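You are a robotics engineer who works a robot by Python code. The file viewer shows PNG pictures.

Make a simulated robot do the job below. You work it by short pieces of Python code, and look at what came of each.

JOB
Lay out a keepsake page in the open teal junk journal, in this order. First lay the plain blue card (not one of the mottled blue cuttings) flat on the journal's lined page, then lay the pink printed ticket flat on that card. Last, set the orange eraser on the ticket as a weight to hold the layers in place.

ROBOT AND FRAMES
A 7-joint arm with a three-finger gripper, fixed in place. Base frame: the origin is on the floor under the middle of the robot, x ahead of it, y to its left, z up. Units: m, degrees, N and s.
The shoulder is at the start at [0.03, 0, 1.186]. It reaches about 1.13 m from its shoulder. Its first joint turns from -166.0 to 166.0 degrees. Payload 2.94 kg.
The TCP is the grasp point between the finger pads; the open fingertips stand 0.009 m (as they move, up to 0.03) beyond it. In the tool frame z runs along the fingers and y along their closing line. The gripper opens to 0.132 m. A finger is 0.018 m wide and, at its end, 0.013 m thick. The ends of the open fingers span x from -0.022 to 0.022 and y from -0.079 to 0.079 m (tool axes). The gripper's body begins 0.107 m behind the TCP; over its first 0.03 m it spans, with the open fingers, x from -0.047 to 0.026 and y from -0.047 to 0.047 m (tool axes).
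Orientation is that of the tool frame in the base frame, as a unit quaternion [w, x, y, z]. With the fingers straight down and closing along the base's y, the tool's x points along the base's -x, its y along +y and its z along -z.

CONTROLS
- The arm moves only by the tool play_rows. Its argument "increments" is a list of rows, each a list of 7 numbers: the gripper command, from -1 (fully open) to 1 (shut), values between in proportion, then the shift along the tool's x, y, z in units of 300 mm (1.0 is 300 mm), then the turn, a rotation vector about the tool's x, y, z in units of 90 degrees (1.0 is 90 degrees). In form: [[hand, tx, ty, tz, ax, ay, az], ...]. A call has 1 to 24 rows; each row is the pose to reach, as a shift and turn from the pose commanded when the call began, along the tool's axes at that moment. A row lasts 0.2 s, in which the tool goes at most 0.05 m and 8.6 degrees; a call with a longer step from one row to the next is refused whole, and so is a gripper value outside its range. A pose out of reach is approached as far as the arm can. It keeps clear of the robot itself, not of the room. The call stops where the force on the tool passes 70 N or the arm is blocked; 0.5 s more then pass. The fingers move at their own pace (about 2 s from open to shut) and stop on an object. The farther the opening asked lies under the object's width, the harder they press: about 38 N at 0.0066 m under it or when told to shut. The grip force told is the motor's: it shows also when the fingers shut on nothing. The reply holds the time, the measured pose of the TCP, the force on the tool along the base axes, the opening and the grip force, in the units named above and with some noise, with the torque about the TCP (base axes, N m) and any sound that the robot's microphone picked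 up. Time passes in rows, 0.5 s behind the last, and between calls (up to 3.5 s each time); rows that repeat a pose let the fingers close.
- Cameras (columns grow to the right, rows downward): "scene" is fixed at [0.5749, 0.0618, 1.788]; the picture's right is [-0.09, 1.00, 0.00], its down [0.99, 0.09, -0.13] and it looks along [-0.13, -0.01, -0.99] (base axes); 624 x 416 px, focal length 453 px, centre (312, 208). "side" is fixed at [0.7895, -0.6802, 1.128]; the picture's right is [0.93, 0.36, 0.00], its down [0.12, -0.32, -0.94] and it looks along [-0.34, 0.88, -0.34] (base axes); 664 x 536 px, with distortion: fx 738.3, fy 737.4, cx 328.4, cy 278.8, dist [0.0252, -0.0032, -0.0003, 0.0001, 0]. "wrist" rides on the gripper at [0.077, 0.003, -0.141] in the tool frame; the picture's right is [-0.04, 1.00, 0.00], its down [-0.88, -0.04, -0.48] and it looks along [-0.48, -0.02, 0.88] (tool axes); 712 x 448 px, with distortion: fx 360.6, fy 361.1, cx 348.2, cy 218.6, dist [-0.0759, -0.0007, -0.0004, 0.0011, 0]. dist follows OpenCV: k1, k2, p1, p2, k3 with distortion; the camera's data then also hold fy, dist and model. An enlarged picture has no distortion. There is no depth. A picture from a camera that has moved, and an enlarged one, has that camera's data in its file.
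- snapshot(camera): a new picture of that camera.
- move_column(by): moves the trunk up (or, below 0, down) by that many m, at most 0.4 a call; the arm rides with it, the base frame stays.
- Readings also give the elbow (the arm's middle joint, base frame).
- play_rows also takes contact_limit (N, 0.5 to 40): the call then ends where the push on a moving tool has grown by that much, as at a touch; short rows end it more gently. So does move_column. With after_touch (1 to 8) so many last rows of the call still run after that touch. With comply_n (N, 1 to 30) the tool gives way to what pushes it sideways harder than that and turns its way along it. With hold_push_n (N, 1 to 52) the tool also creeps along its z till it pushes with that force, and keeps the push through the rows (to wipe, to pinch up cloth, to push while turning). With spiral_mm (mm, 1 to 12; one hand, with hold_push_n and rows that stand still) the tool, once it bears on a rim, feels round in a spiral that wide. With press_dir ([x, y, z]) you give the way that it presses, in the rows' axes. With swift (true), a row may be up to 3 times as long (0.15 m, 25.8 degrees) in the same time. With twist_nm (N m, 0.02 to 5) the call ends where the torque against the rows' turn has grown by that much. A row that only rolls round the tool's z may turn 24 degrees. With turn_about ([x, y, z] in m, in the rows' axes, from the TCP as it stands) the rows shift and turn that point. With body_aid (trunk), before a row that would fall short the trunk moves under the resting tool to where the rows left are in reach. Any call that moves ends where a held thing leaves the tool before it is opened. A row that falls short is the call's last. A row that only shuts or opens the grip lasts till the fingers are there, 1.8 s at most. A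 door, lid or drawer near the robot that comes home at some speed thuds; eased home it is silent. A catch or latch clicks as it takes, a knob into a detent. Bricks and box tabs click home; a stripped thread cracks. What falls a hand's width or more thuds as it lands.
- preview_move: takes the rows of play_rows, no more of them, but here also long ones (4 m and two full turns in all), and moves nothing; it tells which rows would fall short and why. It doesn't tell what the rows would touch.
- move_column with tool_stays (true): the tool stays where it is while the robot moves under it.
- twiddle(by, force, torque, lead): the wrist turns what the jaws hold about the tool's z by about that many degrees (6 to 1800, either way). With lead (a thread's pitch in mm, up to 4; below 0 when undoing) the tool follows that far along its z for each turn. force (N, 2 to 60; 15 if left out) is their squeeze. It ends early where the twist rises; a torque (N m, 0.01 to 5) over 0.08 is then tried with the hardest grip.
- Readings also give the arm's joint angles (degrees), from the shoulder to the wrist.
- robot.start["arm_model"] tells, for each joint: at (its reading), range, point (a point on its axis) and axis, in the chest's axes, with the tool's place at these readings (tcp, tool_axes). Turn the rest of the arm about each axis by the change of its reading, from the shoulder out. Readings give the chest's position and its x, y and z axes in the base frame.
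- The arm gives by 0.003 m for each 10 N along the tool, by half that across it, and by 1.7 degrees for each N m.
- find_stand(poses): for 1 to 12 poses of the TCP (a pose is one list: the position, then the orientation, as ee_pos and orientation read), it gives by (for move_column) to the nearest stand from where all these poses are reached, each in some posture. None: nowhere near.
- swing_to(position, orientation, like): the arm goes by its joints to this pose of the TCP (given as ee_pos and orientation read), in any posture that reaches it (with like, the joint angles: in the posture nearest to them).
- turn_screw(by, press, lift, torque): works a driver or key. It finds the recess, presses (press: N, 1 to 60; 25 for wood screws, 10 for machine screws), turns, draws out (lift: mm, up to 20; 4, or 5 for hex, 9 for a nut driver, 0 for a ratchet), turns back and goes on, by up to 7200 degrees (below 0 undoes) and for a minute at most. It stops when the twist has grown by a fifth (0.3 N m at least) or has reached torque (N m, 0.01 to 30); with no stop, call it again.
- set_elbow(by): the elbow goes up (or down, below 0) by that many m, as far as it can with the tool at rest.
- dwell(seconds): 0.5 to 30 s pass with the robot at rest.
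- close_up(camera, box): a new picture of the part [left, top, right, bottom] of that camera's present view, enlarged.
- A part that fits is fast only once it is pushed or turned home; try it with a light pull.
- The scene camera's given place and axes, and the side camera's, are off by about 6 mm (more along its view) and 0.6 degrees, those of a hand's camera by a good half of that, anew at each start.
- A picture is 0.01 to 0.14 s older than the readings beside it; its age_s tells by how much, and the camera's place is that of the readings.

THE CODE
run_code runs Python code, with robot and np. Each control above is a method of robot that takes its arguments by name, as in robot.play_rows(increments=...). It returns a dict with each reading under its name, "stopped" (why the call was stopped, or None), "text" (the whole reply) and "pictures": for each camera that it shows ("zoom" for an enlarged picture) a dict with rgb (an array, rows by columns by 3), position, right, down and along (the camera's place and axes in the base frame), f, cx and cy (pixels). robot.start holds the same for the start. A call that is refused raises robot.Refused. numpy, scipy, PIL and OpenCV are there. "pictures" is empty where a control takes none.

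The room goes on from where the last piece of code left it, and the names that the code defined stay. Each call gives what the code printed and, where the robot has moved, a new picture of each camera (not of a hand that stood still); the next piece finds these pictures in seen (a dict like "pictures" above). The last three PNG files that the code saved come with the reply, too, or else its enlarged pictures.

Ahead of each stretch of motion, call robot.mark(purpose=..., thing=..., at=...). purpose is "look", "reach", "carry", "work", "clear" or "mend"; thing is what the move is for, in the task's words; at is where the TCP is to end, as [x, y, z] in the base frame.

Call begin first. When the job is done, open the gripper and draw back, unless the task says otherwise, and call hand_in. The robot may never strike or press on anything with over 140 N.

Request:
begin()

```text
The code runs in /workdir/runs/start0.
time: 0.0
ee_pos: [0.5801, -0.2961, 1.0343]
orientation: [-0.001, 0.0, 1.0, 0.001]
wrist_force: [-0.2, 0.3, 1.2]
moment: [-0.01, -0.01, 0.02]
opening: 0.132
finger_force: 0.2
joint angles: [28.5, 19.1, 27.3, 80.6, 0.1, 52.7, -28.6]
elbow: [0.2616, -0.1302, 1.5223]
trunk travel left (down, up): [-0.25, 0.29]
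chest position: [0.006, -0.0019, 1.1858]
chest axes: [[1.0, 0.0004, -0.0046], [-0.0004, 1.0, 0.0013], [0.0046, -0.0013, 1.0]]
at 0 s; pictures: scene, wrist, side
```

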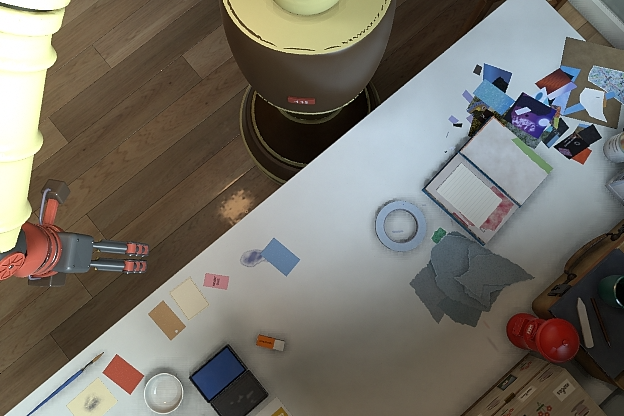

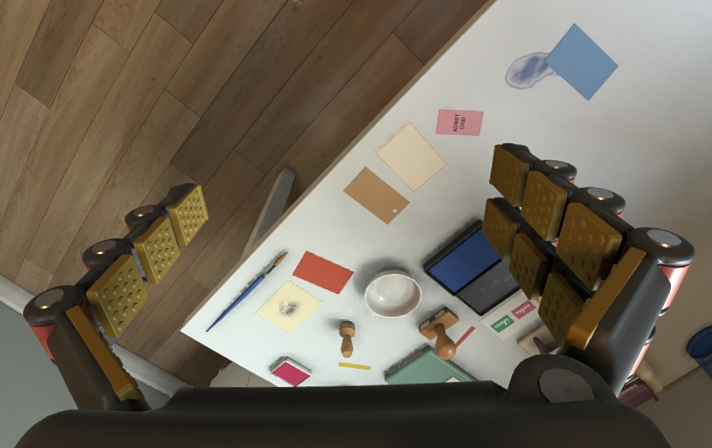

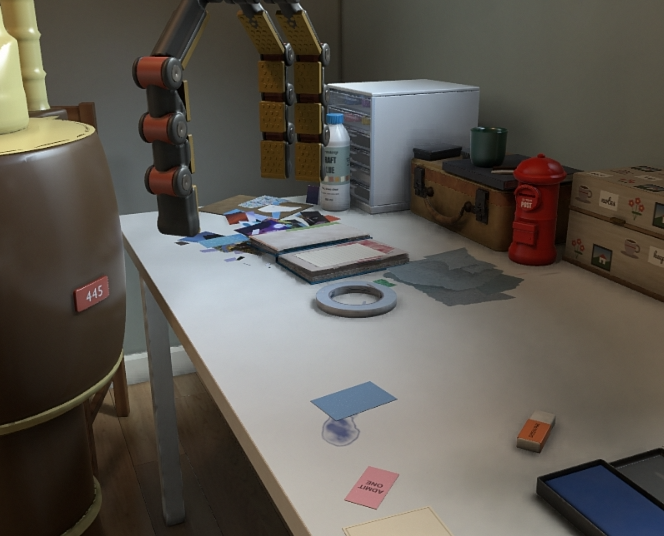

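```python
import numpy as np, cv2, json
from PIL import Image
print({k:(v if k not in('pictures',) else None) for k,v in robot.start.items()})
for c,p in robot.start['pictures'].items():
    print(c,{k:v for k,v in p.items() if k!='rgb'})
r1=robot.close_up(camera='scene',box=[180,220,320,365])
r2=robot.close_up(camera='scene',box=[400,100,570,270])
r3=robot.close_up(camera='side',box=[230,195,430,330])
```

```text
{'stopped': None, 'text': 'time: 0.0\nee_pos: [0.5801, -0.2961, 1.0343]\norientation: [-0.001, 0.0, 1.0, 0.001]\nwrist_force: [-0.2, 0.3, 1.2]\nmoment: [-0.01, -0.01, 0.02]\nopening: 0.132\nfinger_force: 0.2\njoint angles: [28.5, 19.1, 27.3, 80.6, 0.1, 52.7, -28.6]\nelbow: [0.2616, -0.1302, 1.5223]\ntrunk travel left (down, up): [-0.25, 0.29]\nchest position: [0.006, -0.0019, 1.1858]\nchest axes: [[1.0, 0.0004, -0.0046], [-0.0004, 1.0, 0.0013], [0.0046, -0.0013, 1.0]]', 'time': 0.0, 'ee_pos': [0.5801, -0.2961, 1.0343], 'orientation': [-0.001, 0.0, 1.0, 0.001], 'wrist_force': [-0.2, 0.3, 1.2], 'moment': [-0.01, -0.01, 0.02], 'opening': 0.132, 'finger_force': 0.2, 'joint angles': [28.5, 19.1, 27.3, 80.6, 0.1, 52.7, -28.6], 'elbow': [0.2616, -0.1302, 1.5223], 'trunk travel left (down, up)': [-0.25, 0.29], 'chest position': [0.006, -0.0019, 1.1858], 'chest axes': [[1.0, 0.0004, -0.0046], [-0.0004, 1.0, 0.0013], [0.0046, -0.0013, 1.0]], 'pictures': None, 'arm_model': {'at': [28.5, 19.11, 27.33, 80.63, 0.1, 52.74, -28.58], 'range': [[-164.0, 164.0], [-84.0, 118.0], [-26.0, 95.0], [2.0, 147.0], [-164.0, 164.0], [-115.0, 115.0], [-172.0, 172.0]], 'point': [[0.0253, 0.0013, -0.1768], [0.0245, 0.0015, 0.0012], [0.0879, -0.0331, 0.2128], [0.2549, -0.124, 0.3376], [0.3698, -0.1863, 0.2918], [0.5674, -0.2934, 0.1236], [0.5679, -0.2935, 0.0536]], 'axis': [[0.0046, -0.0013,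 -1.0], [0.4772, 0.8788, 0.0011], [0.4772, 0.8788, 0.0011], [0.4772, 0.8788, 0.0011], [0.704, -0.3815, -0.5991], [0.4781, 0.8783, 0.0024], [0.0082, -0.0017, -1.0]], 'slides': [False, False, False, False, False, False, False], 'tcp': [0.5695, -0.2938, -0.1444], 'tool_axes': [[-1.0, -0.0004, -0.0082], [-0.0004, 1.0, -0.0017], [0.0082, -0.0017, -1.0]]}}
scene {'position': array([0.5749, 0.0618, 1.788 ]), 'right': array([-0.0906,  0.9959,  0.    ]), 'down': array([ 0.987 ,  0.0898, -0.133 ]), 'along': array([-0.1325, -0.0121, -0.9911]), 'f': 453.2, 'cx': 312.0, 'cy': 208.0, 'age_s': 0.019}
wrist {'position': array([ 0.5022, -0.2934,  1.176 ]), 'right': array([0.0416, 0.9991, 0.0017]), 'down': array([ 0.8801, -0.0374,  0.4733]), 'along': array([ 0.4729, -0.0182, -0.8809]), 'f': 360.6, 'cx': 348.2, 'cy': 218.6, 'fy': 361.1, 'dist': array([-0.0759, -0.0007, -0.0004,  0.0011,  0.    ]), 'model': 'radial', 'age_s': 0.029}
side {'position': array([ 0.7895, -0.6802,  1.128 ]), 'right': array([0.9311, 0.3647, 0.    ]), 'down': array([ 0.1243, -0.3173, -0.9402]), 'along': array([-0.3429,  0.8754, -0.3408]), 'f': 738.3, 'cx': 328.4, 'cy': 278.8, 'fy': 737.4, 'dist': array([ 0.0252, -0.0032, -0.0003,  0.0001,  0.    ]), 'model': 'radial', 'age_s': 0.037}
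at 0 s; pictures: 002_zoom.png, 003_zoom.png, 004_zoom.png
```

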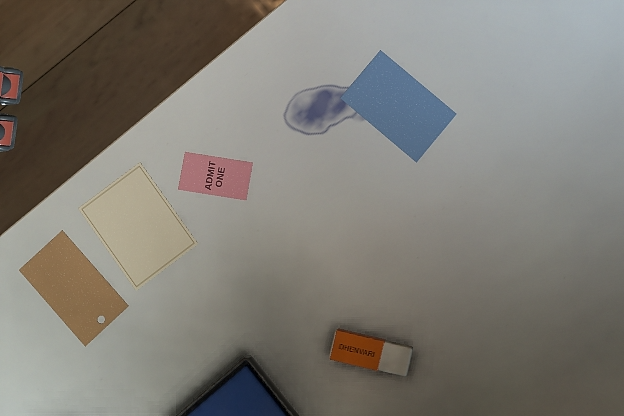

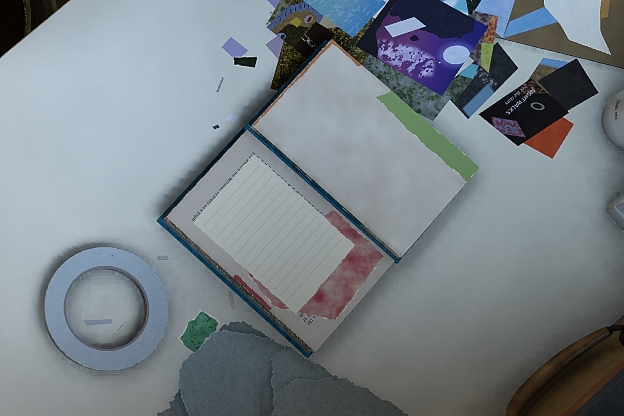

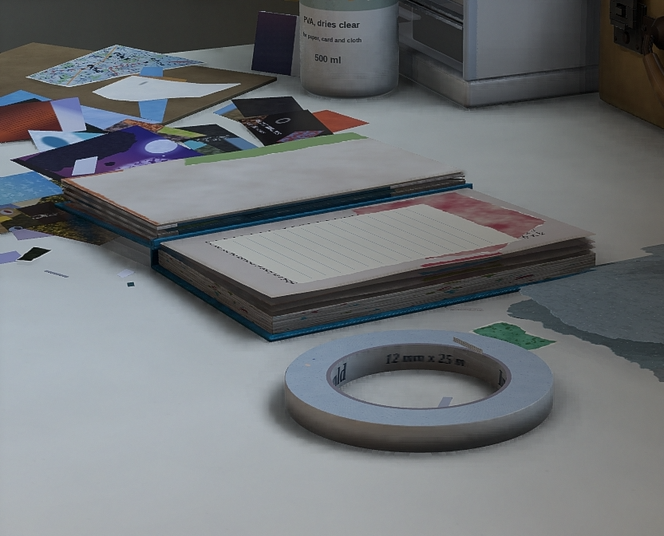

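```python
z1=r1['pictures']['zoom']; z2=r2['pictures']['zoom']; z3=r3['pictures']['zoom']
print({k:v for k,v in z1.items() if k!='rgb'})
r4=robot.close_up(camera='side',box=[280,360,440,520]); z4=r4['pictures']['zoom']
r5=robot.close_up(camera='wrist',box=[420,10,630,150]); z5=r5['pictures']['zoom']
r6=robot.close_up(camera='side',box=[490,390,590,470]); z6=r6['pictures']['zoom']
for z in (z4,z5,z6): print({k:v for k,v in z.items() if k!='rgb'}, z['rgb'].shape)
```

```text
{'position': array([0.5749, 0.0618, 1.788 ]), 'right': array([-0.0906,  0.9959,  0.    ]), 'down': array([ 0.987 ,  0.0898, -0.133 ]), 'along': array([-0.1325, -0.0121, -0.9911]), 'f': 1300.1, 'cx': 489.9, 'cy': -34.4, 'age_s': 0.019}
{'position': array([ 0.7895, -0.6802,  1.128 ]), 'right': array([0.9311, 0.3647, 0.    ]), 'down': array([ 0.1243, -0.3173, -0.9402]), 'along': array([-0.3429,  0.8754, -0.3408]), 'f': 2480.7, 'cx': 225.8, 'cy': -273.1, 'age_s': 0.037} (536, 664, 3)
{'position': array([ 0.5022, -0.2934,  1.176 ]), 'right': array([0.0416, 0.9991, 0.0017]), 'down': array([ 0.8801, -0.0374,  0.4733]), 'along': array([ 0.4729, -0.0182, -0.8809]), 'f': 1023.3, 'cx': -182.2, 'cy': 644.4, 'age_s': 0.029} (449, 712, 3)
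{'position': array([ 0.7895, -0.6802,  1.128 ]), 'right': array([0.9311, 0.3647, 0.    ]), 'down': array([ 0.1243, -0.3173, -0.9402]), 'along': array([-0.3429,  0.8754, -0.3408]), 'f': 4924.0, 'cx': -1074.6, 'cy': -738.5, 'age_s': 0.037} (536, 664, 3)
at 0 s; pictures: 005_zoom.png, 006_zoom.png, 007_zoom.png
```

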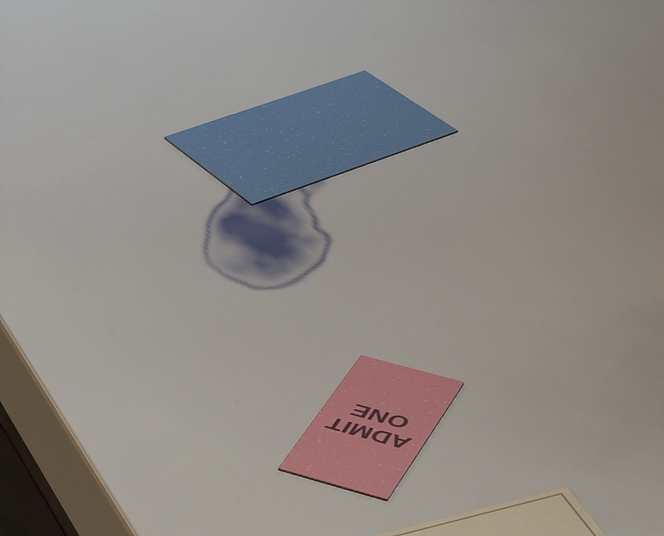

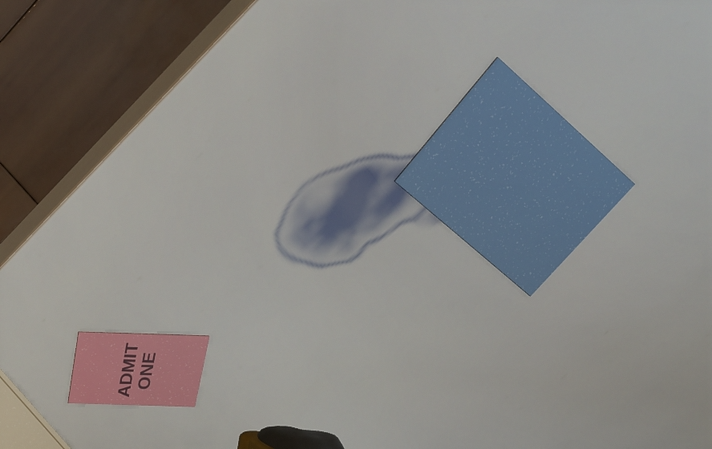

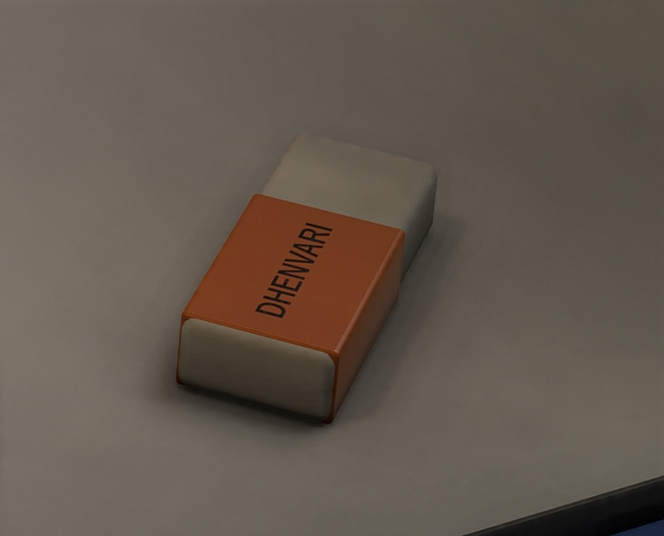

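```python
def ray(p,u,v):
    fx=p['f']; fy=p.get('fy',fx)
    if 'dist' in p and p['dist'] is not None:
        K=np.array([[fx,0,p['cx']],[0,fy,p['cy']],[0,0,1.]])
        x,y=cv2.undistortPoints(np.array([[[u,v]]],float),K,np.array(p['dist'],float))[0,0]
    else:
        x=(u-p['cx'])/fx; y=(v-p['cy'])/fy
    d=x*np.array(p['right'])+y*np.array(p['down'])+np.array(p['along'])
    return np.array(p['position'],float), d/np.linalg.norm(d)
def tri(obs):
    A=np.zeros((3,3));b=np.zeros(3); rs=[]
    for p,u,v in obs:
        o,d=ray(p,u,v); M=np.eye(3)-np.outer(d,d); A+=M; b+=M@o; rs.append((o,M))
    X=np.linalg.solve(A,b)
    return X,[round(float(np.linalg.norm(M@(X-o)))*1000,1) for o,M in rs]
def onz(p,u,v,z):
    o,d=ray(p,u,v); return o+d*(z-o[2])/d[2]
def proj(p,X):
    X=np.array(X,float)-np.array(p['position']); c=np.array([X@p['right'],X@p['down'],X@p['along']])
    x,y=c[0]/c[2],c[1]/c[2]
    if 'dist' in p and p['dist'] is not None:
        k1,k2,p1,p2,k3=p['dist']; r2=x*x+y*y; s=1+k1*r2+k2*r2*r2+k3*r2**3
        x,y=x*s+2*p1*x*y+p2*(r2+2*x*x), y*s+p1*(r2+2*y*y)+2*p2*x*y
    return np.array([p['cx']+p['f']*x,p['cy']+p.get('fy',p['f'])*y])
np.set_printoptions(precision=4,suppress=True)
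pts={'A':((380,50),(497,57),(164,137)),'B':((456,114),(634,184),(365,70)),'C':((417,162),(530,296),(458,130)),'D':((342,97),(394,181),(252,204)),
'P':((185,152),(78,331),(278,468)),'Q':((253,162),(209,336),(361,355)),'R':((247,200),(195,406),(464,381)),'S':((178,189),(68,402),(387,499))}
T={}
for k,(a,b,c) in pts.items():
    X,e=tri([(z1,*a),(z5,*b),(z4,*c)]); T[k]=X
    print(k,X,e, tri([(z1,*a),(z5,*b)])[0],tri([(z1,*a),(z4,*c)])[0],tri([(z5,*b),(z4,*c)])[0])
for a,b in ('AB','BC','CD','DA','PQ','QR','RS','SP'): print(a,b,np.linalg.norm(T[a]-T[b]),np.degrees(np.arctan2(*(T[b]-T[a])[[1,0]])))
```

```text
A [ 0.5081 -0.0329  0.7304] [2.7, 8.1, 6.2] [ 0.5054 -0.0338  0.7265] [ 0.5126 -0.033   0.7331] [ 0.5058 -0.0285  0.7264]
B [0.5544 0.0338 0.7303] [2.4, 7.5, 5.9] [0.552  0.0332 0.7265] [0.5585 0.0332 0.7335] [0.5527 0.0394 0.7259]
C [0.5958 0.0058 0.7296] [2.0, 7.1, 5.8] [0.5939 0.0055 0.7238] [0.5993 0.0056 0.7332] [0.5947 0.0091 0.7269]
D [ 0.5492 -0.0604  0.7289] [2.1, 7.7, 6.1] [ 0.5469 -0.061   0.7214] [ 0.5531 -0.0598  0.7322] [ 0.5479 -0.0585  0.7272]
P [ 0.6032 -0.182   0.7302] [3.3, 8.6, 5.8] [ 0.6028 -0.1837  0.715 ] [ 0.6073 -0.1808  0.734 ] [ 0.6014 -0.1816  0.7297]
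Q [ 0.607  -0.1262  0.73  ] [2.5, 7.7, 5.8] [ 0.606  -0.1271  0.7191] [ 0.6107 -0.1255  0.7337] [ 0.6057 -0.1253  0.7291]
R [ 0.6373 -0.1278  0.7297] [2.7, 7.8, 5.7] [ 0.6371 -0.1286  0.7173] [ 0.6407 -0.1269  0.7338] [ 0.6358 -0.1274  0.7293]
S [ 0.6333 -0.184   0.7301] [3.0, 8.2, 5.8] [ 0.6336 -0.1858  0.7148] [ 0.637  -0.1828  0.7341] [ 0.6318 -0.1837  0.7299]
A B 0.08117664350351472 55.21777895031563
B C 0.049955399497279444 -34.08626441326211
C D 0.0809153118997443 -125.14739631281518
D A 0.04946036116954569 146.22898177542342
P Q 0.05588031067380344 86.11095431749112
Q R 0.030269172116037888 -2.948485181938909
R S 0.05632655080842205 -94.00259022271027
S P 0.030152413561281923 176.20955791315606
at 0 s; pictures: none, as the robot has not moved
```

```python
r7=robot.close_up(camera='side',box=[120,100,340,250]); z7=r7['pictures']['zoom']
r8=robot.close_up(camera='side',box=[335,455,415,520]); z8=r8['pictures']['zoom']
r9=robot.close_up(camera='wrist',box=[460,125,680,300]); z9=r9['pictures']['zoom']
```

```text
at 0 s; pictures: 008_zoom.png, 009_zoom.png, 010_zoom.png
```

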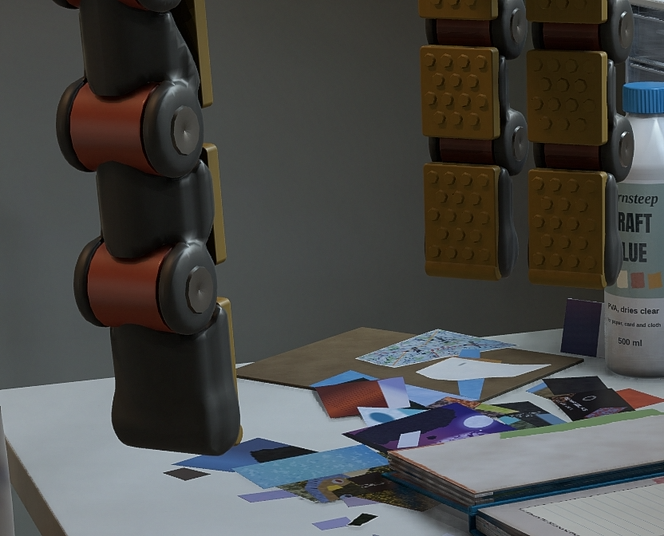

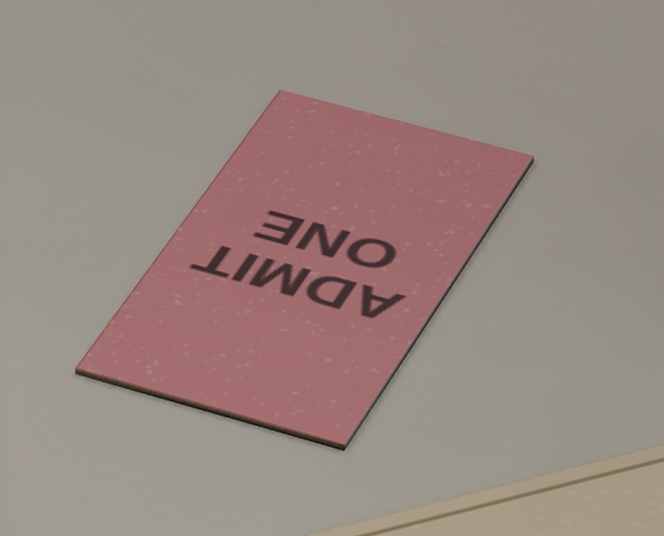

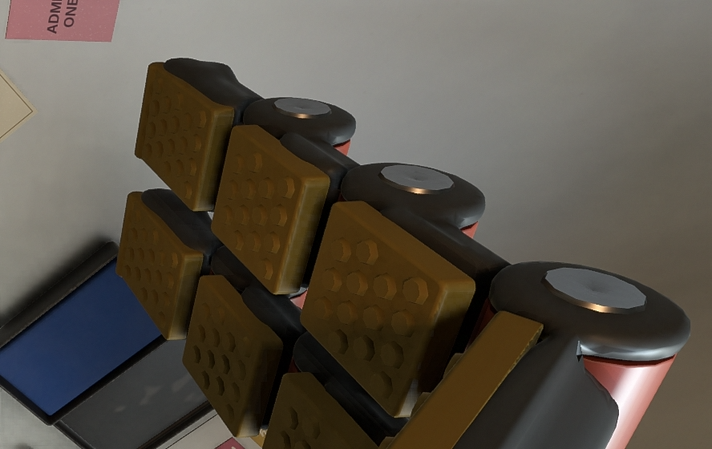

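```python
r10=robot.close_up(camera='wrist',box=[80,165,240,290]); z10=r10['pictures']['zoom']
r11=robot.close_up(camera='scene',box=[0,170,170,300]); z11=r11['pictures']['zoom']
r12=robot.close_up(camera='side',box=[300,370,410,440]); z12=r12['pictures']['zoom']
```

```text
at 0 s; pictures: 011_zoom.png, 012_zoom.png, 013_zoom.png
```

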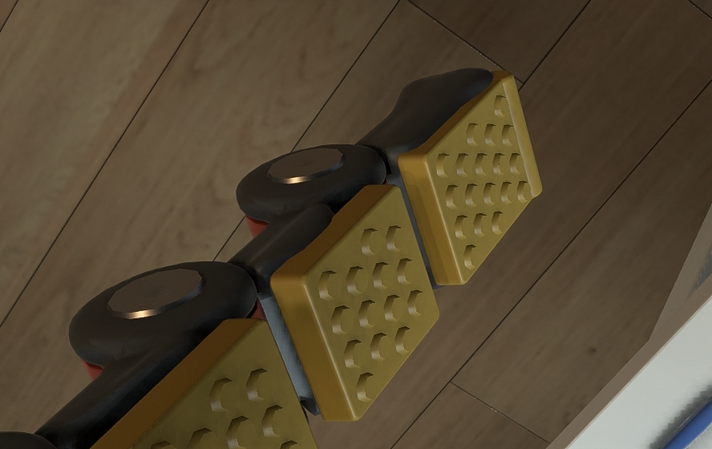

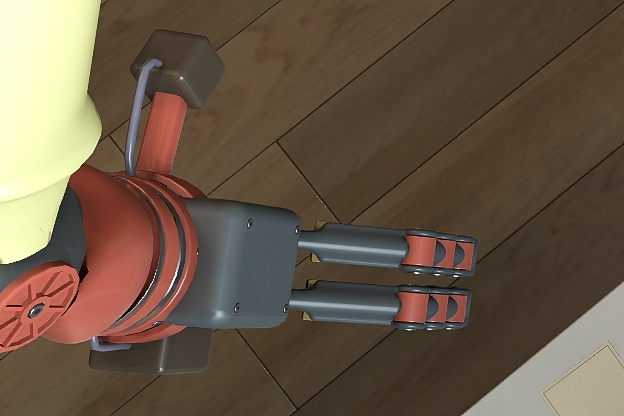

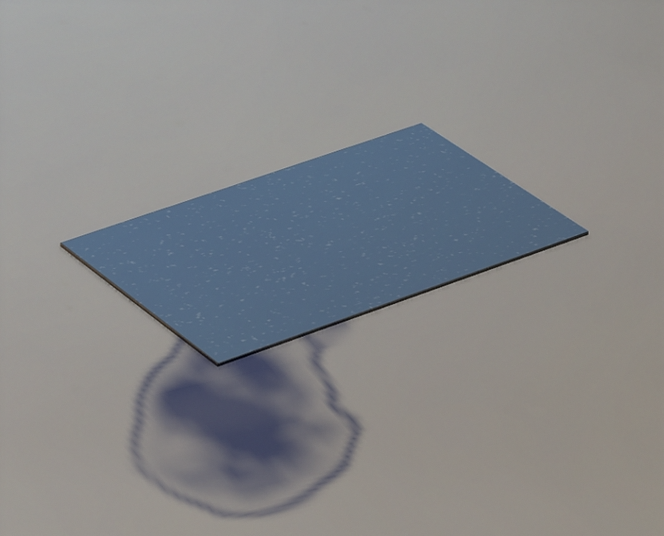

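```python
from scipy.spatial.transform import Rotation as Rot, Slerp
# lined sheet corners, book corners
for k,(a,b) in {'L1':((253,155),(207,240)),'L2':((355,243),(422,205)),'L4':((193,222),(299,283)),'pgNear':((166,217),(272,297)),'pgFar':((311,352),(594,232)),'cover':((157,220),(270,340))}.items():
    X,e=tri([(z2,*a),(z3,*b)]); print(k,X,e)
for k,(a,b) in {'e1':((336,330),(182,316)),'e2':((331,362),(337,352)),'e3':((384,338),(255,194)),'e4':((378,371),(404,231))}.items():
    X,e=tri([(z1,*a),(z6,*b)]); print(k,X,e)
def Rdown(yaw):  # yaw = base direction (deg) of tool y
    a=np.radians(yaw); y=np.array([np.cos(a),np.sin(a),0]); z=np.array([0,0,-1.]); return np.column_stack([np.cross(y,z),y,z])
def q2R(q): return Rot.from_quat([q[1],q[2],q[3],q[0]]).as_matrix()
def R2q(R):
    q=Rot.from_matrix(R).as_quat(); return [q[3],q[0],q[1],q[2]]
def G(w): return float(np.clip(1-w/0.066,-1,1))
cmd={'p':np.array(robot.start['ee_pos']),'R':Rdown(90),'g':-1.0}
def to_rows(poses):
    rows=[]
    for p,R,g in poses:
        d=cmd['R'].T@(np.array(p)-cmd['p'])/0.3
        rv=Rot.from_matrix(cmd['R'].T@R).as_rotvec()/(np.pi/2)
        rows.append([float(g),*map(float,d),*map(float,rv)])
    return rows
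def bez(P,t):
    P=[np.array(x,float) for x in P]
    while len(P)>1: P=[(1-t)*a+t*b for a,b in zip(P[:-1],P[1:])]
    return P[0]
def path(ctrl,R1,g1,n,rot_span=(0,0.9),g_span=(0,0.6)):
    P=[cmd['p']]+list(ctrl)
    ts=np.linspace(0,1,400); C=np.array([bez(P,t) for t in ts]); s=np.r_[0,np.cumsum(np.linalg.norm(np.diff(C,axis=0),axis=1))]
    sl=Slerp([0,1],Rot.from_matrix([cmd['R'],R1])); out=[]
    def ease(u,a=0.28):
        u=np.clip(u,0,1); v=1/(1-a)
        return v*u*u/(2*a) if u<a else (1-v*(1-u)**2/(2*a) if u>1-a else v*(u-a/2))
    for i in range(1,n+1):
        u=i/n; p=np.array([np.interp(ease(u)*s[-1],s,C[:,k]) for k in range(3)])
        R=sl(float(np.clip(ease((u-rot_span[0])/(rot_span[1]-rot_span[0])),0,1))).as_matrix()
        g=cmd['g']+(g1-cmd['g'])*np.clip((u-g_span[0])/(g_span[1]-g_span[0]),0,1)
        out.append((p,R,g))
    return out
def steps(poses):
    ps=[cmd['p']]+[p for p,_,_ in poses]; Rs=[cmd['R']]+[R for _,R,_ in poses]
    return max(np.linalg.norm(a-b) for a,b in zip(ps[1:],ps[:-1])), max(np.degrees(Rot.from_matrix(a.T@b).magnitude()) for a,b in zip(Rs[1:],Rs[:-1]))
def play(poses,**kw):
    r=robot.play_rows(increments=to_rows(poses),**kw)
    cmd['p'],cmd['R'],cmd['g']=np.array(poses[-1][0]),poses[-1][1],poses[-1][2]
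    print(r['text']); return r
cc=np.mean([T[k] for k in 'ABCD'],axis=0); print(cc)
ps=path([[0.565,-0.12,0.97],[cc[0],cc[1],0.89],[cc[0],cc[1],0.805]],Rdown(145.3),G(0.064),14)
print(steps(ps)); print(robot.preview_move(increments=to_rows(ps))['text'])
print(robot.find_stand(poses=[[cc[0],cc[1],0.755,*R2q(Rdown(145))],[0.62,-0.155,0.755,*R2q(Rdown(176))],[0.76,-0.02,0.755,*R2q(Rdown(174))],[0.37,0.41,0.775,*R2q(Rdown(145))]])['text'])
```

```text
L1 [0.3022 0.3889 0.7471] [3.7, 3.7]
L2 [0.3797 0.4905 0.7449] [5.0, 5.0]
L4 [0.3737 0.3343 0.7508] [4.2, 4.2]
pgNear [0.3711 0.3081 0.7519] [3.8, 3.8]
pgFar [0.4864 0.4488 0.7546] [3.4, 3.4]
cover [0.3712 0.3045 0.732 ] [4.1, 4.1]
e1 [ 0.733  -0.0444  0.745 ] [1.0, 1.0]
e2 [ 0.756  -0.0458  0.7452] [0.3, 0.3]
e3 [ 0.737  -0.0063  0.7448] [2.4, 2.4]
e4 [ 0.7605 -0.0086  0.7449] [0.7, 0.7]
[ 0.5519 -0.0134  0.7298]
(np.float64(0.03809518337138331), np.float64(6.095679012345686))
every row is in reach
by: -0.1
at 0 s; pictures: scene, wrist, side
```

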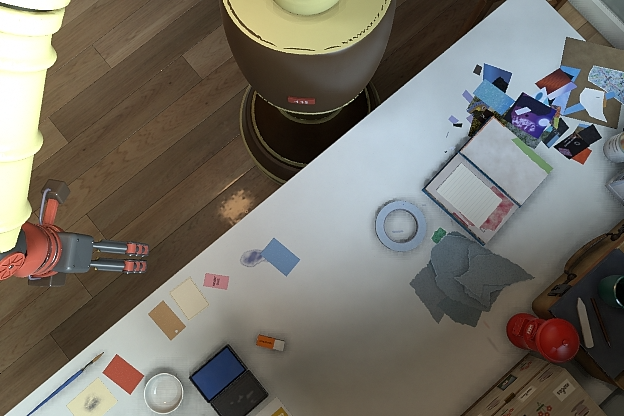

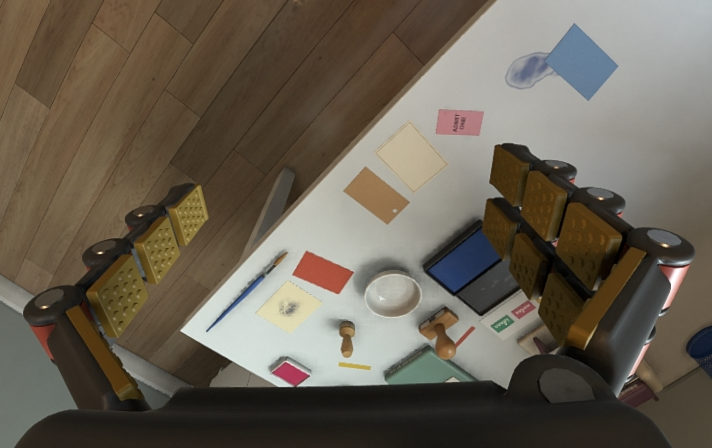

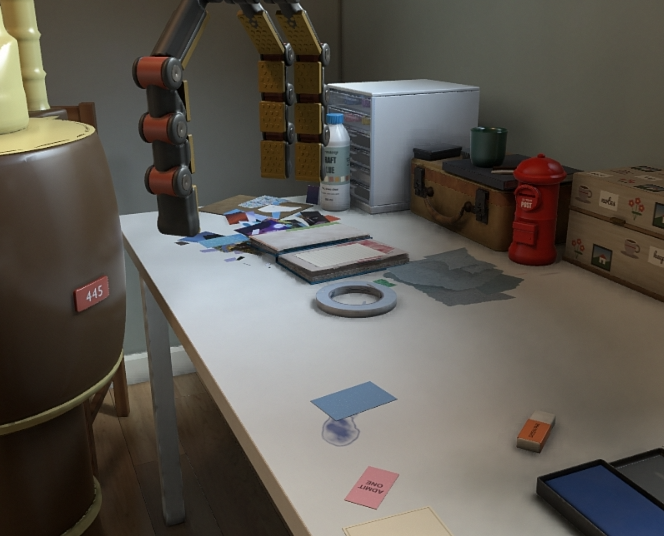

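```python
W={'card':([cc[0],cc[1],0.755],145),'ticket':([0.62,-0.155,0.755],176),'eraser':([0.747,-0.017,0.755],174),'page':([0.376,0.412,0.775],145),'pageup':([0.376,0.412,0.88],145)}
for k,(p,y) in W.items():
    print(k, robot.preview_move(increments=to_rows([(p,Rdown(y),0)]))['text'], '|', robot.find_stand(poses=[[*p,*R2q(Rdown(y))]])['text'])
```

```text
card every row is in reach | by: 0.0
ticket every row is in reach | by: 0.0
eraser every row is in reach | by: -0.1
page every row is in reach | by: 0.0
pageup every row is in reach | by: 0.0
at 0 s; pictures: scene, wrist, side
```

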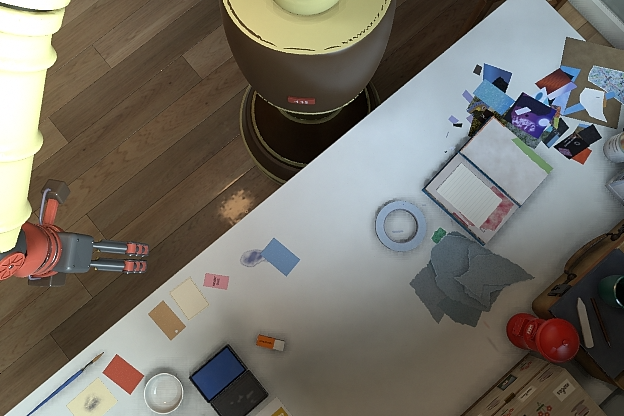

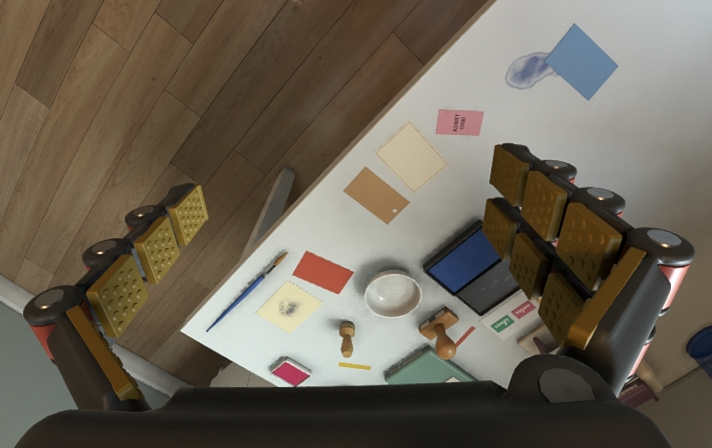

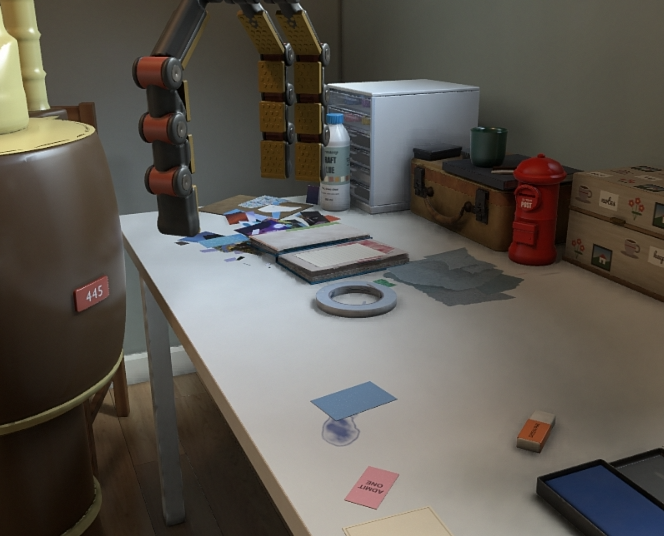

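```python
robot.mark(purpose='reach',thing='plain blue card',at=[float(cc[0]),float(cc[1]),0.759])
ps=path([[0.565,-0.12,0.97],[cc[0],cc[1],0.89],[cc[0],cc[1],0.795]],Rdown(145.3),G(0.062),14)
print(steps(ps))
r=play(ps)
```

```text
(np.float64(0.038930643516260986), np.float64(6.095679012345686))
time: 3.9
ee_pos: [0.5499, -0.0137, 0.796]
orientation: [0.0, -0.461, 0.887, 0.0]
wrist_force: [0.1, 0.3, 0.1]
moment: [-0.03, 0.04, 0.02]
opening: 0.0619
finger_force: 0.1
joint angles: [1.6, 25.2, 43.2, 89.1, 0.1, 22.2, -56.8]
elbow: [0.348, -0.0085, 1.4307]
joints allow a turn about the tool's z of: [230.0, -110.0]
trunk travel left (down, up): [-0.25, 0.29]
chest position: [0.0057, 0.0008, 1.1851]
chest axes: [[1.0, 0.0, -0.0049], [0.0, 1.0, -0.0008], [0.0049, 0.0008, 1.0]]
at 4 s; pictures: scene, wrist, side
```

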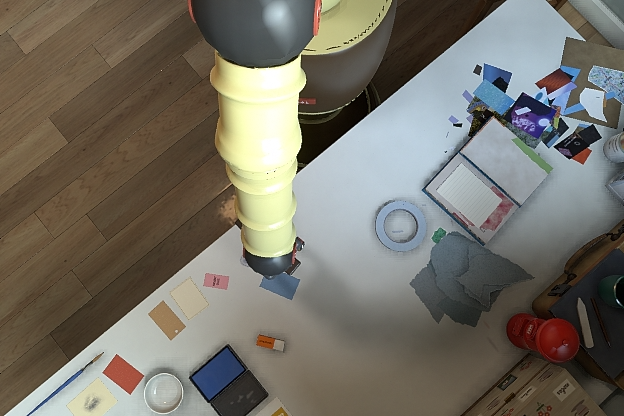

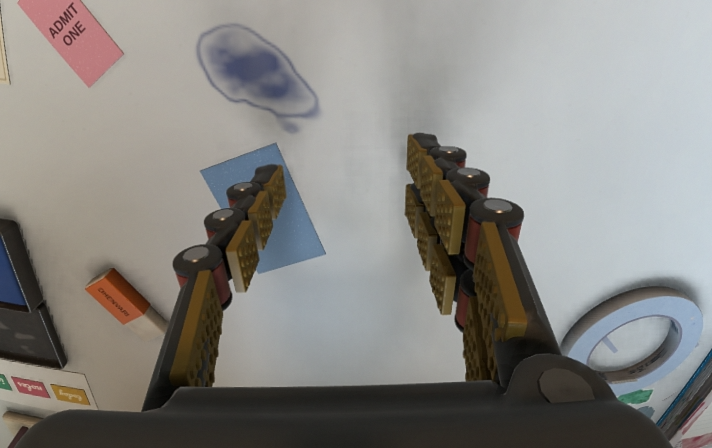

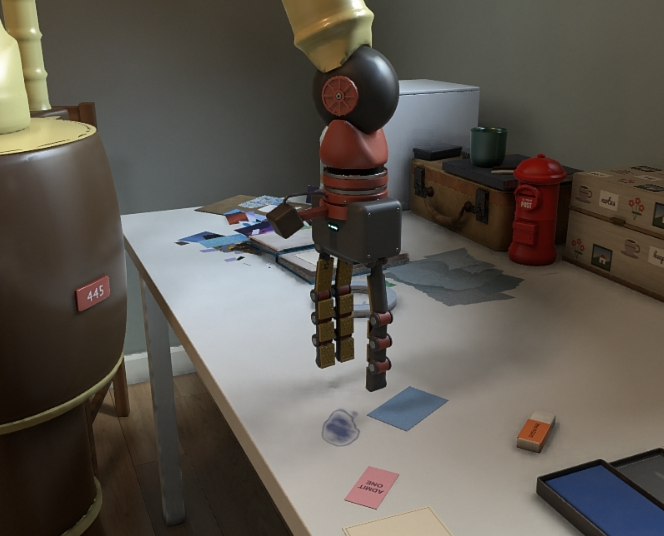

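```python
w1=seen['wrist']; s1=seen['side']
a=robot.close_up(camera='wrist',box=[170,120,440,290]); za=a['pictures']['zoom']
b=robot.close_up(camera='side',box=[300,330,460,450]); zb=b['pictures']['zoom']
c=robot.close_up(camera='scene',box=[225,240,335,320]); zc=c['pictures']['zoom']
print(a['text'])
```

```text
2.58 times; it has an f, cx and cy of its own
at 4 s; pictures: 030_zoom.png, 031_zoom.png, 032_zoom.png
```

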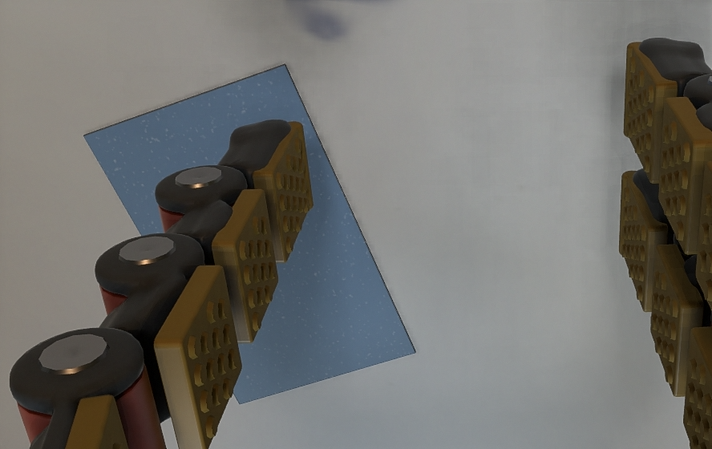

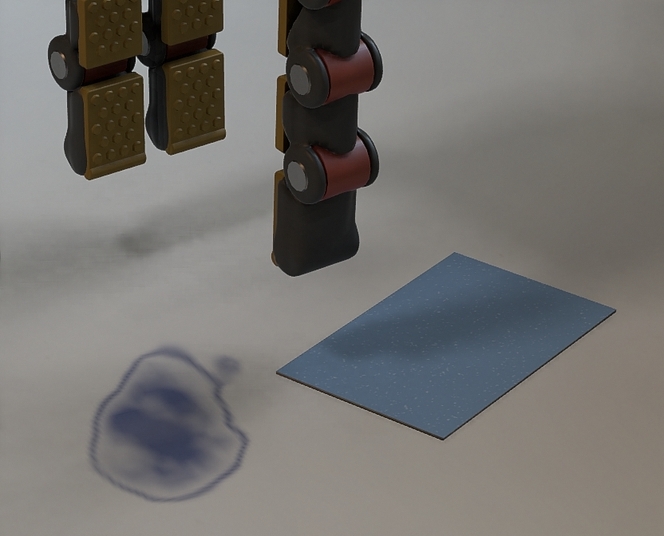

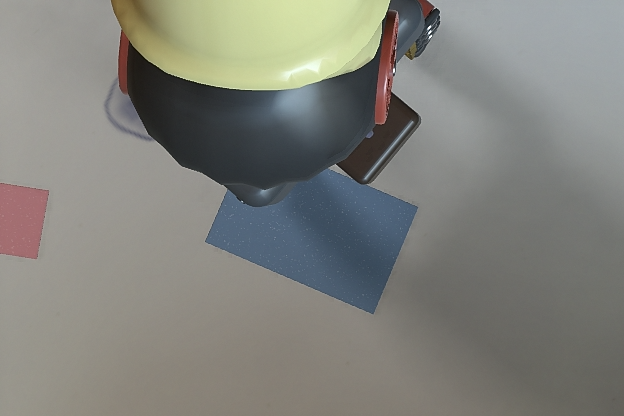

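```python
from scipy.optimize import least_squares
# observation store: (camname, picdict, toolR or None, point name, u, v, sigma_px)
OBS=[]
def add(cam,p,name,uv,s=1.5): OBS.append((cam,{k:v for k,v in p.items() if k!='rgb'},name,uv,s))
for k,(a_,b_,c_) in pts.items():
    add('scene',z1,k,a_); add('wrist',z5,k,b_); add('side',z4,k,c_)
for k,uv in {'A2':(286,64),'B2':(415,352),'C2':(239,404),'D2':(83,135)}.items(): add('wrist',za,k,uv)
for k,uv in {'A2':(276,373),'B2':(454,252),'C2':(616,310),'D2':(444,438)}.items(): add('side',zb,k,uv)
for k,uv in {'B2':(418,207),'C2':(374,314),'D2':(205,241)}.items(): add('scene',zc,k,uv)
add('wrist',w1,'Q',(124,54),1); add('wrist',w1,'R',(90,87),1)
for k,(a_,b_) in {'L1':((253,155),(207,240)),'L2':((355,243),(422,205)),'L4':((193,222),(299,283)),'cover':((157,220),(270,340))}.items():
    add('scene',z2,k,a_,3); add('side',z3,k,b_,3)
for k,(a_,b_) in {'e1':((336,330),(182,316)),'e2':((331,362),(337,352)),'e3':((384,338),(255,194)),'e4':((378,371),(404,231))}.items():
    add('scene',z1,k,a_,3); add('side',z6,k,b_,5)
FLAT=set(list('ABCDPQRS')+['A2','B2','C2','D2'])
CAMS=['scene','side','wrist']
def corr(p,x):
    M=np.column_stack([p['right'],p['down'],p['along']]); U,_,Vt=np.linalg.svd(M); M=U@Vt
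    M2=M@Rot.from_rotvec(x[3:]).as_matrix(); q=dict(p)
    q['position']=np.array(p['position'])+M@x[:3]; q['right'],q['down'],q['along']=M2.T
    return q
ZT=[None]
def BA():
    names=sorted({o[2] for o in OBS})
    X0=[]
    for n in names:
        ob=[(o[1],*o[3]) for o in OBS if o[2]==n]
        X0.append(tri(ob)[0] if len(ob)>1 else onz(*ob[0],0.73))
    x0=np.r_[np.zeros(18),0.73,np.ravel(X0)]
    def res(x):
        out=[]; P=dict(zip(names,x[19:].reshape(-1,3)))
        for cam,p,n,uv,s in OBS:
            i=CAMS.index(cam); out+=list((proj(corr(p,x[6*i:6*i+6]),P[n])-uv)/s)
        for i,k in enumerate((1,1,0.55)):
            out+=list(x[6*i:6*i+3]/(k*np.array([0.004,0.004,0.006]))); out+=list(x[6*i+3:6*i+6]/(k*np.radians(0.4)))
        out+=[(P[n][2]-x[18])/0.0002 for n in names if n in FLAT]
        if ZT[0] is not None: out.append((x[18]-ZT[0])/0.001)
        return np.array(out)
    s=least_squares(res,x0,x_scale=0.001)
    cov=np.linalg.inv(s.jac.T@s.jac); sd=np.sqrt(np.diag(cov))
    global CX,PT,ZP
    CX={c:s.x[6*i:6*i+6] for i,c in enumerate(CAMS)}; PT=dict(zip(names,s.x[19:].reshape(-1,3))); ZP=s.x[18]
    print('cost',s.cost,len(s.fun),'z',ZP,sd[18])
    for c in CAMS: print(c,CX[c][:3]*1000,np.degrees(CX[c][3:]))
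    return dict(zip(names,sd[19:].reshape(-1,3)))
sd=BA()
for k in PT: print(k,PT[k],sd[k]*1000)
def rect(P):
    P=np.array(P); c=P.mean(0); l=(P[1]-P[0]+P[2]-P[3])/2; w=(P[3]-P[0]+P[2]-P[1])/2
    return c,np.linalg.norm(l),np.linalg.norm(w),np.degrees(np.arctan2(l[1],l[0])),np.degrees(np.arctan2(w[1],w[0]))
print(rect([PT[k] for k in ('A2','B2','C2','D2')])); print(rect([PT[k] for k in 'PQRS']))
```

```text
cost 12.822899647893639 136 z 0.737097566083156 0.0031439756854098207
scene [-2.5004 -0.0543  7.0309] [ 0.1149 -0.2471  0.4564]
side [-4.1135 -0.9782 -3.9448] [ 0.0471 -0.2621  0.4413]
wrist [1.5785 4.8174 4.6124] [-0.245  -0.0078 -0.1642]
A [ 0.5082 -0.0401  0.7371] [1.3374 1.3803 3.1517]
A2 [ 0.5744 -0.0467  0.737 ] [1.4712 1.374  3.1534]
B [0.5539 0.0254 0.7371] [1.528  1.6265 3.153 ]
B2 [0.5993 0.029  0.7371] [1.6467 1.7076 3.1565]
C [ 0.5948 -0.0028  0.7371] [1.6313 1.5643 3.1511]
C2 [0.6468 0.0137 0.7371] [1.8241 1.6897 3.1506]
D [ 0.549  -0.0684  0.7371] [1.434  1.3229 3.1497]
D2 [ 0.622  -0.0623  0.7371] [1.6508 1.3776 3.1444]
L1 [0.3016 0.3767 0.753 ] [2.8578 4.6734 4.4678]
L2 [0.3795 0.4766 0.7505] [2.902  5.225  4.5514]
L4 [0.3726 0.3229 0.7561] [2.5527 4.3004 4.2156]
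P [ 0.6016 -0.1872  0.7371] [1.5354 1.1675 3.148 ]
Q [ 0.6056 -0.1323  0.7371] [1.5472 1.1759 3.1392]
R [ 0.6351 -0.1342  0.7371] [1.6545 1.2345 3.1378]
S [ 0.6314 -0.1891  0.7371] [1.6306 1.2165 3.1482]
cover [0.3699 0.2935 0.7374] [2.52   4.2095 4.2737]
e1 [ 0.7273 -0.0529  0.7482] [2.1897 2.6539 3.3966]
e2 [ 0.7492 -0.0547  0.7482] [2.2772 2.6756 3.392 ]
e3 [ 0.7324 -0.015   0.7481] [2.2483 2.7497 3.4046]
e4 [ 0.7545 -0.0177  0.748 ] [2.3351 2.7673 3.4005]
(array([ 0.6107, -0.0166,  0.7371]), np.float64(0.07981030652843904), np.float64(0.050009284692945764), np.float64(71.862737774046), np.float64(-17.98741995296232))
(array([ 0.6184, -0.1607,  0.7371]), np.float64(0.055071924353331574), np.float64(0.029728856436435525), np.float64(85.98602260158845), np.float64(-3.720530689037325))
at 4 s; pictures: none, as the robot has not moved
```

```python
TOBS=[]  # (cam,pic,tcp,R,half_open,(sx,side),uv,sigma,zkey)
def addtip(cam,p,r,x,side,uv,s=3):
    TOBS.append((cam,{k:v for k,v in p.items() if k!='rgb'},np.array(r['ee_pos']),q2R(r['orientation']),r['opening']/2,x,side,uv,s))
for x,side,uv in [(0.009,-1,(303,123)),(-0.009,-1,(312,205)),(0.022,1,(628,43)),(0.004,1,(625,132)),(-0.004,1,(622,174)),(-0.022,1,(620,250))]: addtip('wrist',za,r,x,side,uv)
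for x,side,uv in [(0.022,1,(85,179)),(0.004,1,(146,161)),(-0.004,1,(167,155)),(-0.022,1,(227,137))]: addtip('side',zb,r,x,side,uv)
def BA():
    names=sorted({o[2] for o in OBS})
    X0=[]
    for n in names:
        ob=[(o[1],*o[3]) for o in OBS if o[2]==n]
        X0.append(tri(ob)[0] if len(ob)>1 else onz(*ob[0],0.737))
    x0=np.r_[np.zeros(18),0.735,0.029,0,np.ravel(X0)]
    def res(x):
        out=[]; P=dict(zip(names,x[21:].reshape(-1,3)))
        for cam,p,n,uv,s in OBS:
            i=CAMS.index(cam); out+=list((proj(corr(p,x[6*i:6*i+6]),P[n])-uv)/s)
        for cam,p,t,R,h,tx,side,uv,s in TOBS:
            i=CAMS.index(cam); out+=list((proj(corr(p,x[6*i:6*i+6]),t+R@np.array([tx,side*(h+x[20]),x[19]]))-uv)/s)
        for i,k in enumerate((1,1,0.55)):
            out+=list(x[6*i:6*i+3]/(k*np.array([0.004,0.004,0.006]))); out+=list(x[6*i+3:6*i+6]/(k*np.radians(0.4)))
        out+=[(P[n][2]-x[18])/0.0002 for n in names if n in FLAT]
        out+=[(x[19]-0.0285)/0.002,x[20]/0.001]
        if ZT[0] is not None: out.append((x[18]-ZT[0])/0.001)
        return np.array(out)
    s=least_squares(res,x0,x_scale=0.001)
    cov=np.linalg.inv(s.jac.T@s.jac); sd=np.sqrt(np.diag(cov))
    global CX,PT,ZP
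    CX={c:s.x[6*i:6*i+6] for i,c in enumerate(CAMS)}; PT=dict(zip(names,s.x[21:].reshape(-1,3))); ZP=s.x[18]
    print('cost',s.cost,len(s.fun),'z',ZP,sd[18],'tip',s.x[19:21],sd[19:21])
    for c in CAMS: print(c,CX[c][:3]*1000,np.degrees(CX[c][3:]))
    return dict(zip(names,sd[21:].reshape(-1,3)))
sd=BA()
print(rect([PT[k] for k in ('A2','B2','C2','D2')]),sd['A2']); print(rect([PT[k] for k in 'PQRS']))
```

```text
cost 16.552048586066768 158 z 0.73907420756458 0.0016644589079507753 tip [0.0298 0.0003] [0.0016 0.0003]
scene [-2.1653 -0.1123  5.476 ] [ 0.1059 -0.2398  0.4719]
side [-3.6387 -1.2634 -3.2435] [ 0.161  -0.249   0.4914]
wrist [1.7063 6.1781 2.7697] [-0.2416  0.0215 -0.1719]
(array([ 0.6109, -0.0161,  0.7391]), np.float64(0.0798719032316998), np.float64(0.050022233510058), np.float64(71.88425596741808), np.float64(-18.029505472745974)) [0.0004 0.0005 0.0017]
(array([ 0.6187, -0.1603,  0.7391]), np.float64(0.055038343850710054), np.float64(0.029703455877980862), np.float64(86.01857818027355), np.float64(-3.768395788551401))
at 4 s; pictures: none, as the robot has not moved
```

```python
off=cmd['p']-np.array(r['ee_pos']); print(off)
c2=np.array([0.6109,-0.0161,0.780])
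robot.mark(purpose='reach',thing='plain blue card',at=[0.611,-0.016,0.768])
ps=path([[0.605,-0.016,0.797],c2+off],Rdown(161.9),G(0.062),5,rot_span=(0,1))
print(steps(ps))
r=play(ps)
```

```text
[ 0.002   0.0003 -0.001 ]
(np.float64(0.018329899059717318), np.float64(4.611111111111097))
time: 5.3
ee_pos: [0.6104, -0.016, 0.7795]
orientation: [0.0, -0.586, 0.81, -0.001]
wrist_force: [-0.5, 0.8, 0.0]
moment: [0.0, 0.03, -0.05]
opening: 0.0619
finger_force: 0.0
joint angles: [1.6, 33.3, 39.6, 79.7, -0.1, 27.0, -73.3]
elbow: [0.3794, -0.0108, 1.4004]
joints allow a turn about the tool's z of: [240.0, -90.0]
trunk travel left (down, up): [-0.25, 0.29]
chest position: [0.0071, 0.0002, 1.1845]
chest axes: [[1.0, 0.0, -0.0054], [0.0, 1.0, -0.0008], [0.0054, 0.0008, 1.0]]
at 5 s; pictures: scene, wrist, side
```

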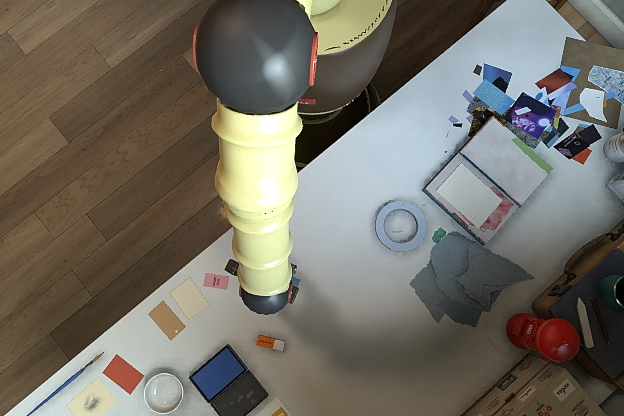

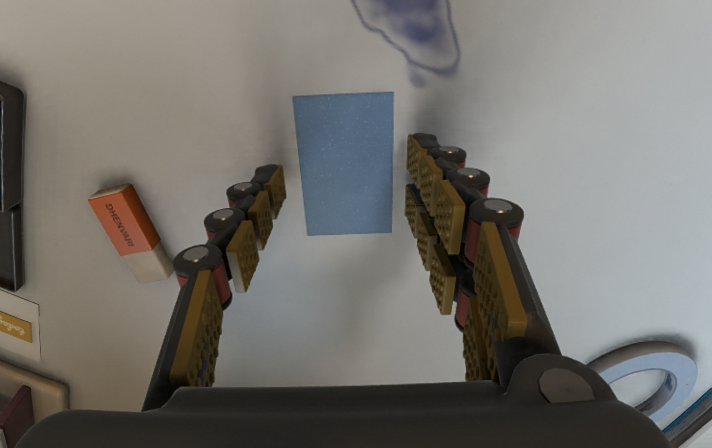

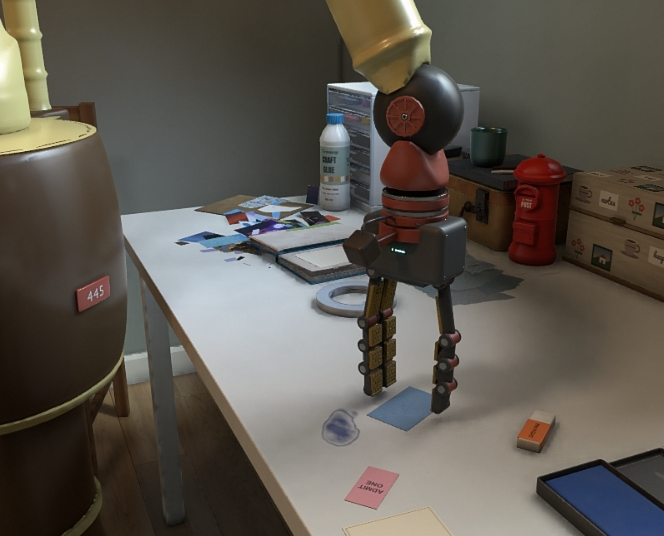

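```python
w2=seen['wrist']
a=robot.close_up(camera='wrist',box=[250,75,450,250]); zd=a['pictures']['zoom']
b=robot.close_up(camera='side',box=[350,350,470,440]); ze=b['pictures']['zoom']
for k in ('A2','B2','C2','D2'): print(k,proj(corr(zd,CX['wrist']),PT[k]))
```

```text
A2 [471.1904  43.5078]
B2 [463.1382 401.3227]
C2 [250.3425 408.9193]
D2 [211.2251  54.3466]
at 5 s; pictures: 035_zoom.png, 036_zoom.png
```

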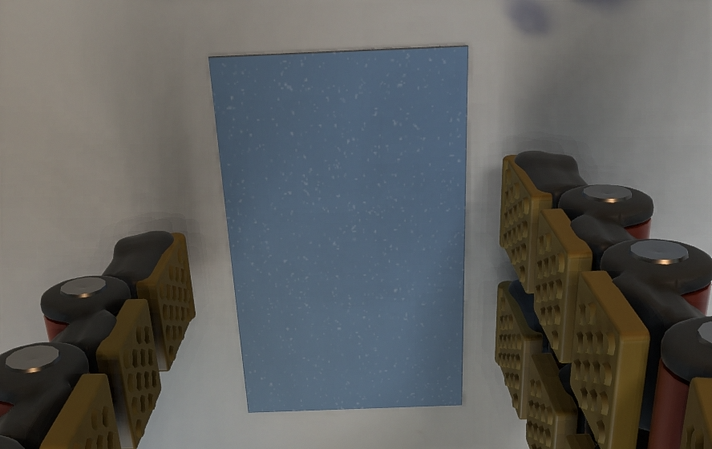

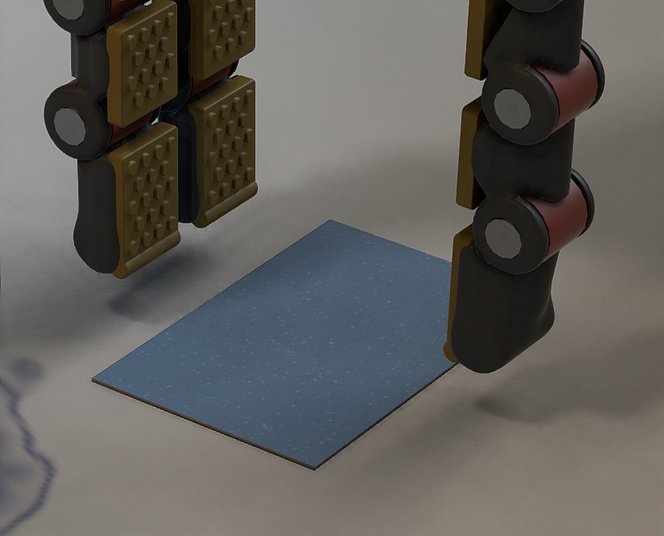

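```python
p0=cmd['p'].copy()
zs=[-0.004,-0.007,-0.009,-0.0105,-0.012,-0.0135,-0.015,-0.0165,-0.018]
ps=[(p0+[0.0003,0,z],cmd['R'],G(0.057)) for z in zs]
r=play(ps,contact_limit=3)
print(r['stopped'])
b=robot.close_up(camera='side',box=[350,360,470,440]); zf=b['pictures']['zoom']
```

```text
time: 7.2
ee_pos: [0.6103, -0.0165, 0.7694]
orientation: [-0.002, -0.586, 0.81, -0.001]
wrist_force: [0.3, -1.7, 1.4]
moment: [-0.02, -0.01, 0.0]
opening: 0.0564
finger_force: 0.6
joint angles: [1.5, 34.5, 39.7, 79.0, -0.4, 26.5, -73.0]
elbow: [0.3819, -0.0091, 1.3927]
joints allow a turn about the tool's z of: [240.0, -90.0]
trunk travel left (down, up): [-0.25, 0.29]
chest position: [0.007, 0.0001, 1.1846]
chest axes: [[1.0, 0.0, -0.0053], [0.0, 1.0, -0.0007], [0.0053, 0.0007, 1.0]]
stopped in row 7: the force on the tool changed by as much as was asked; the commanded pose now lies on the row's line, as far along as the tool got
stopped in row 7: the force on the tool changed by as much as was asked; the commanded pose now lies on the row's line, as far along as the tool got
at 7 s; pictures: scene, wrist, side, 038_zoom.png
```

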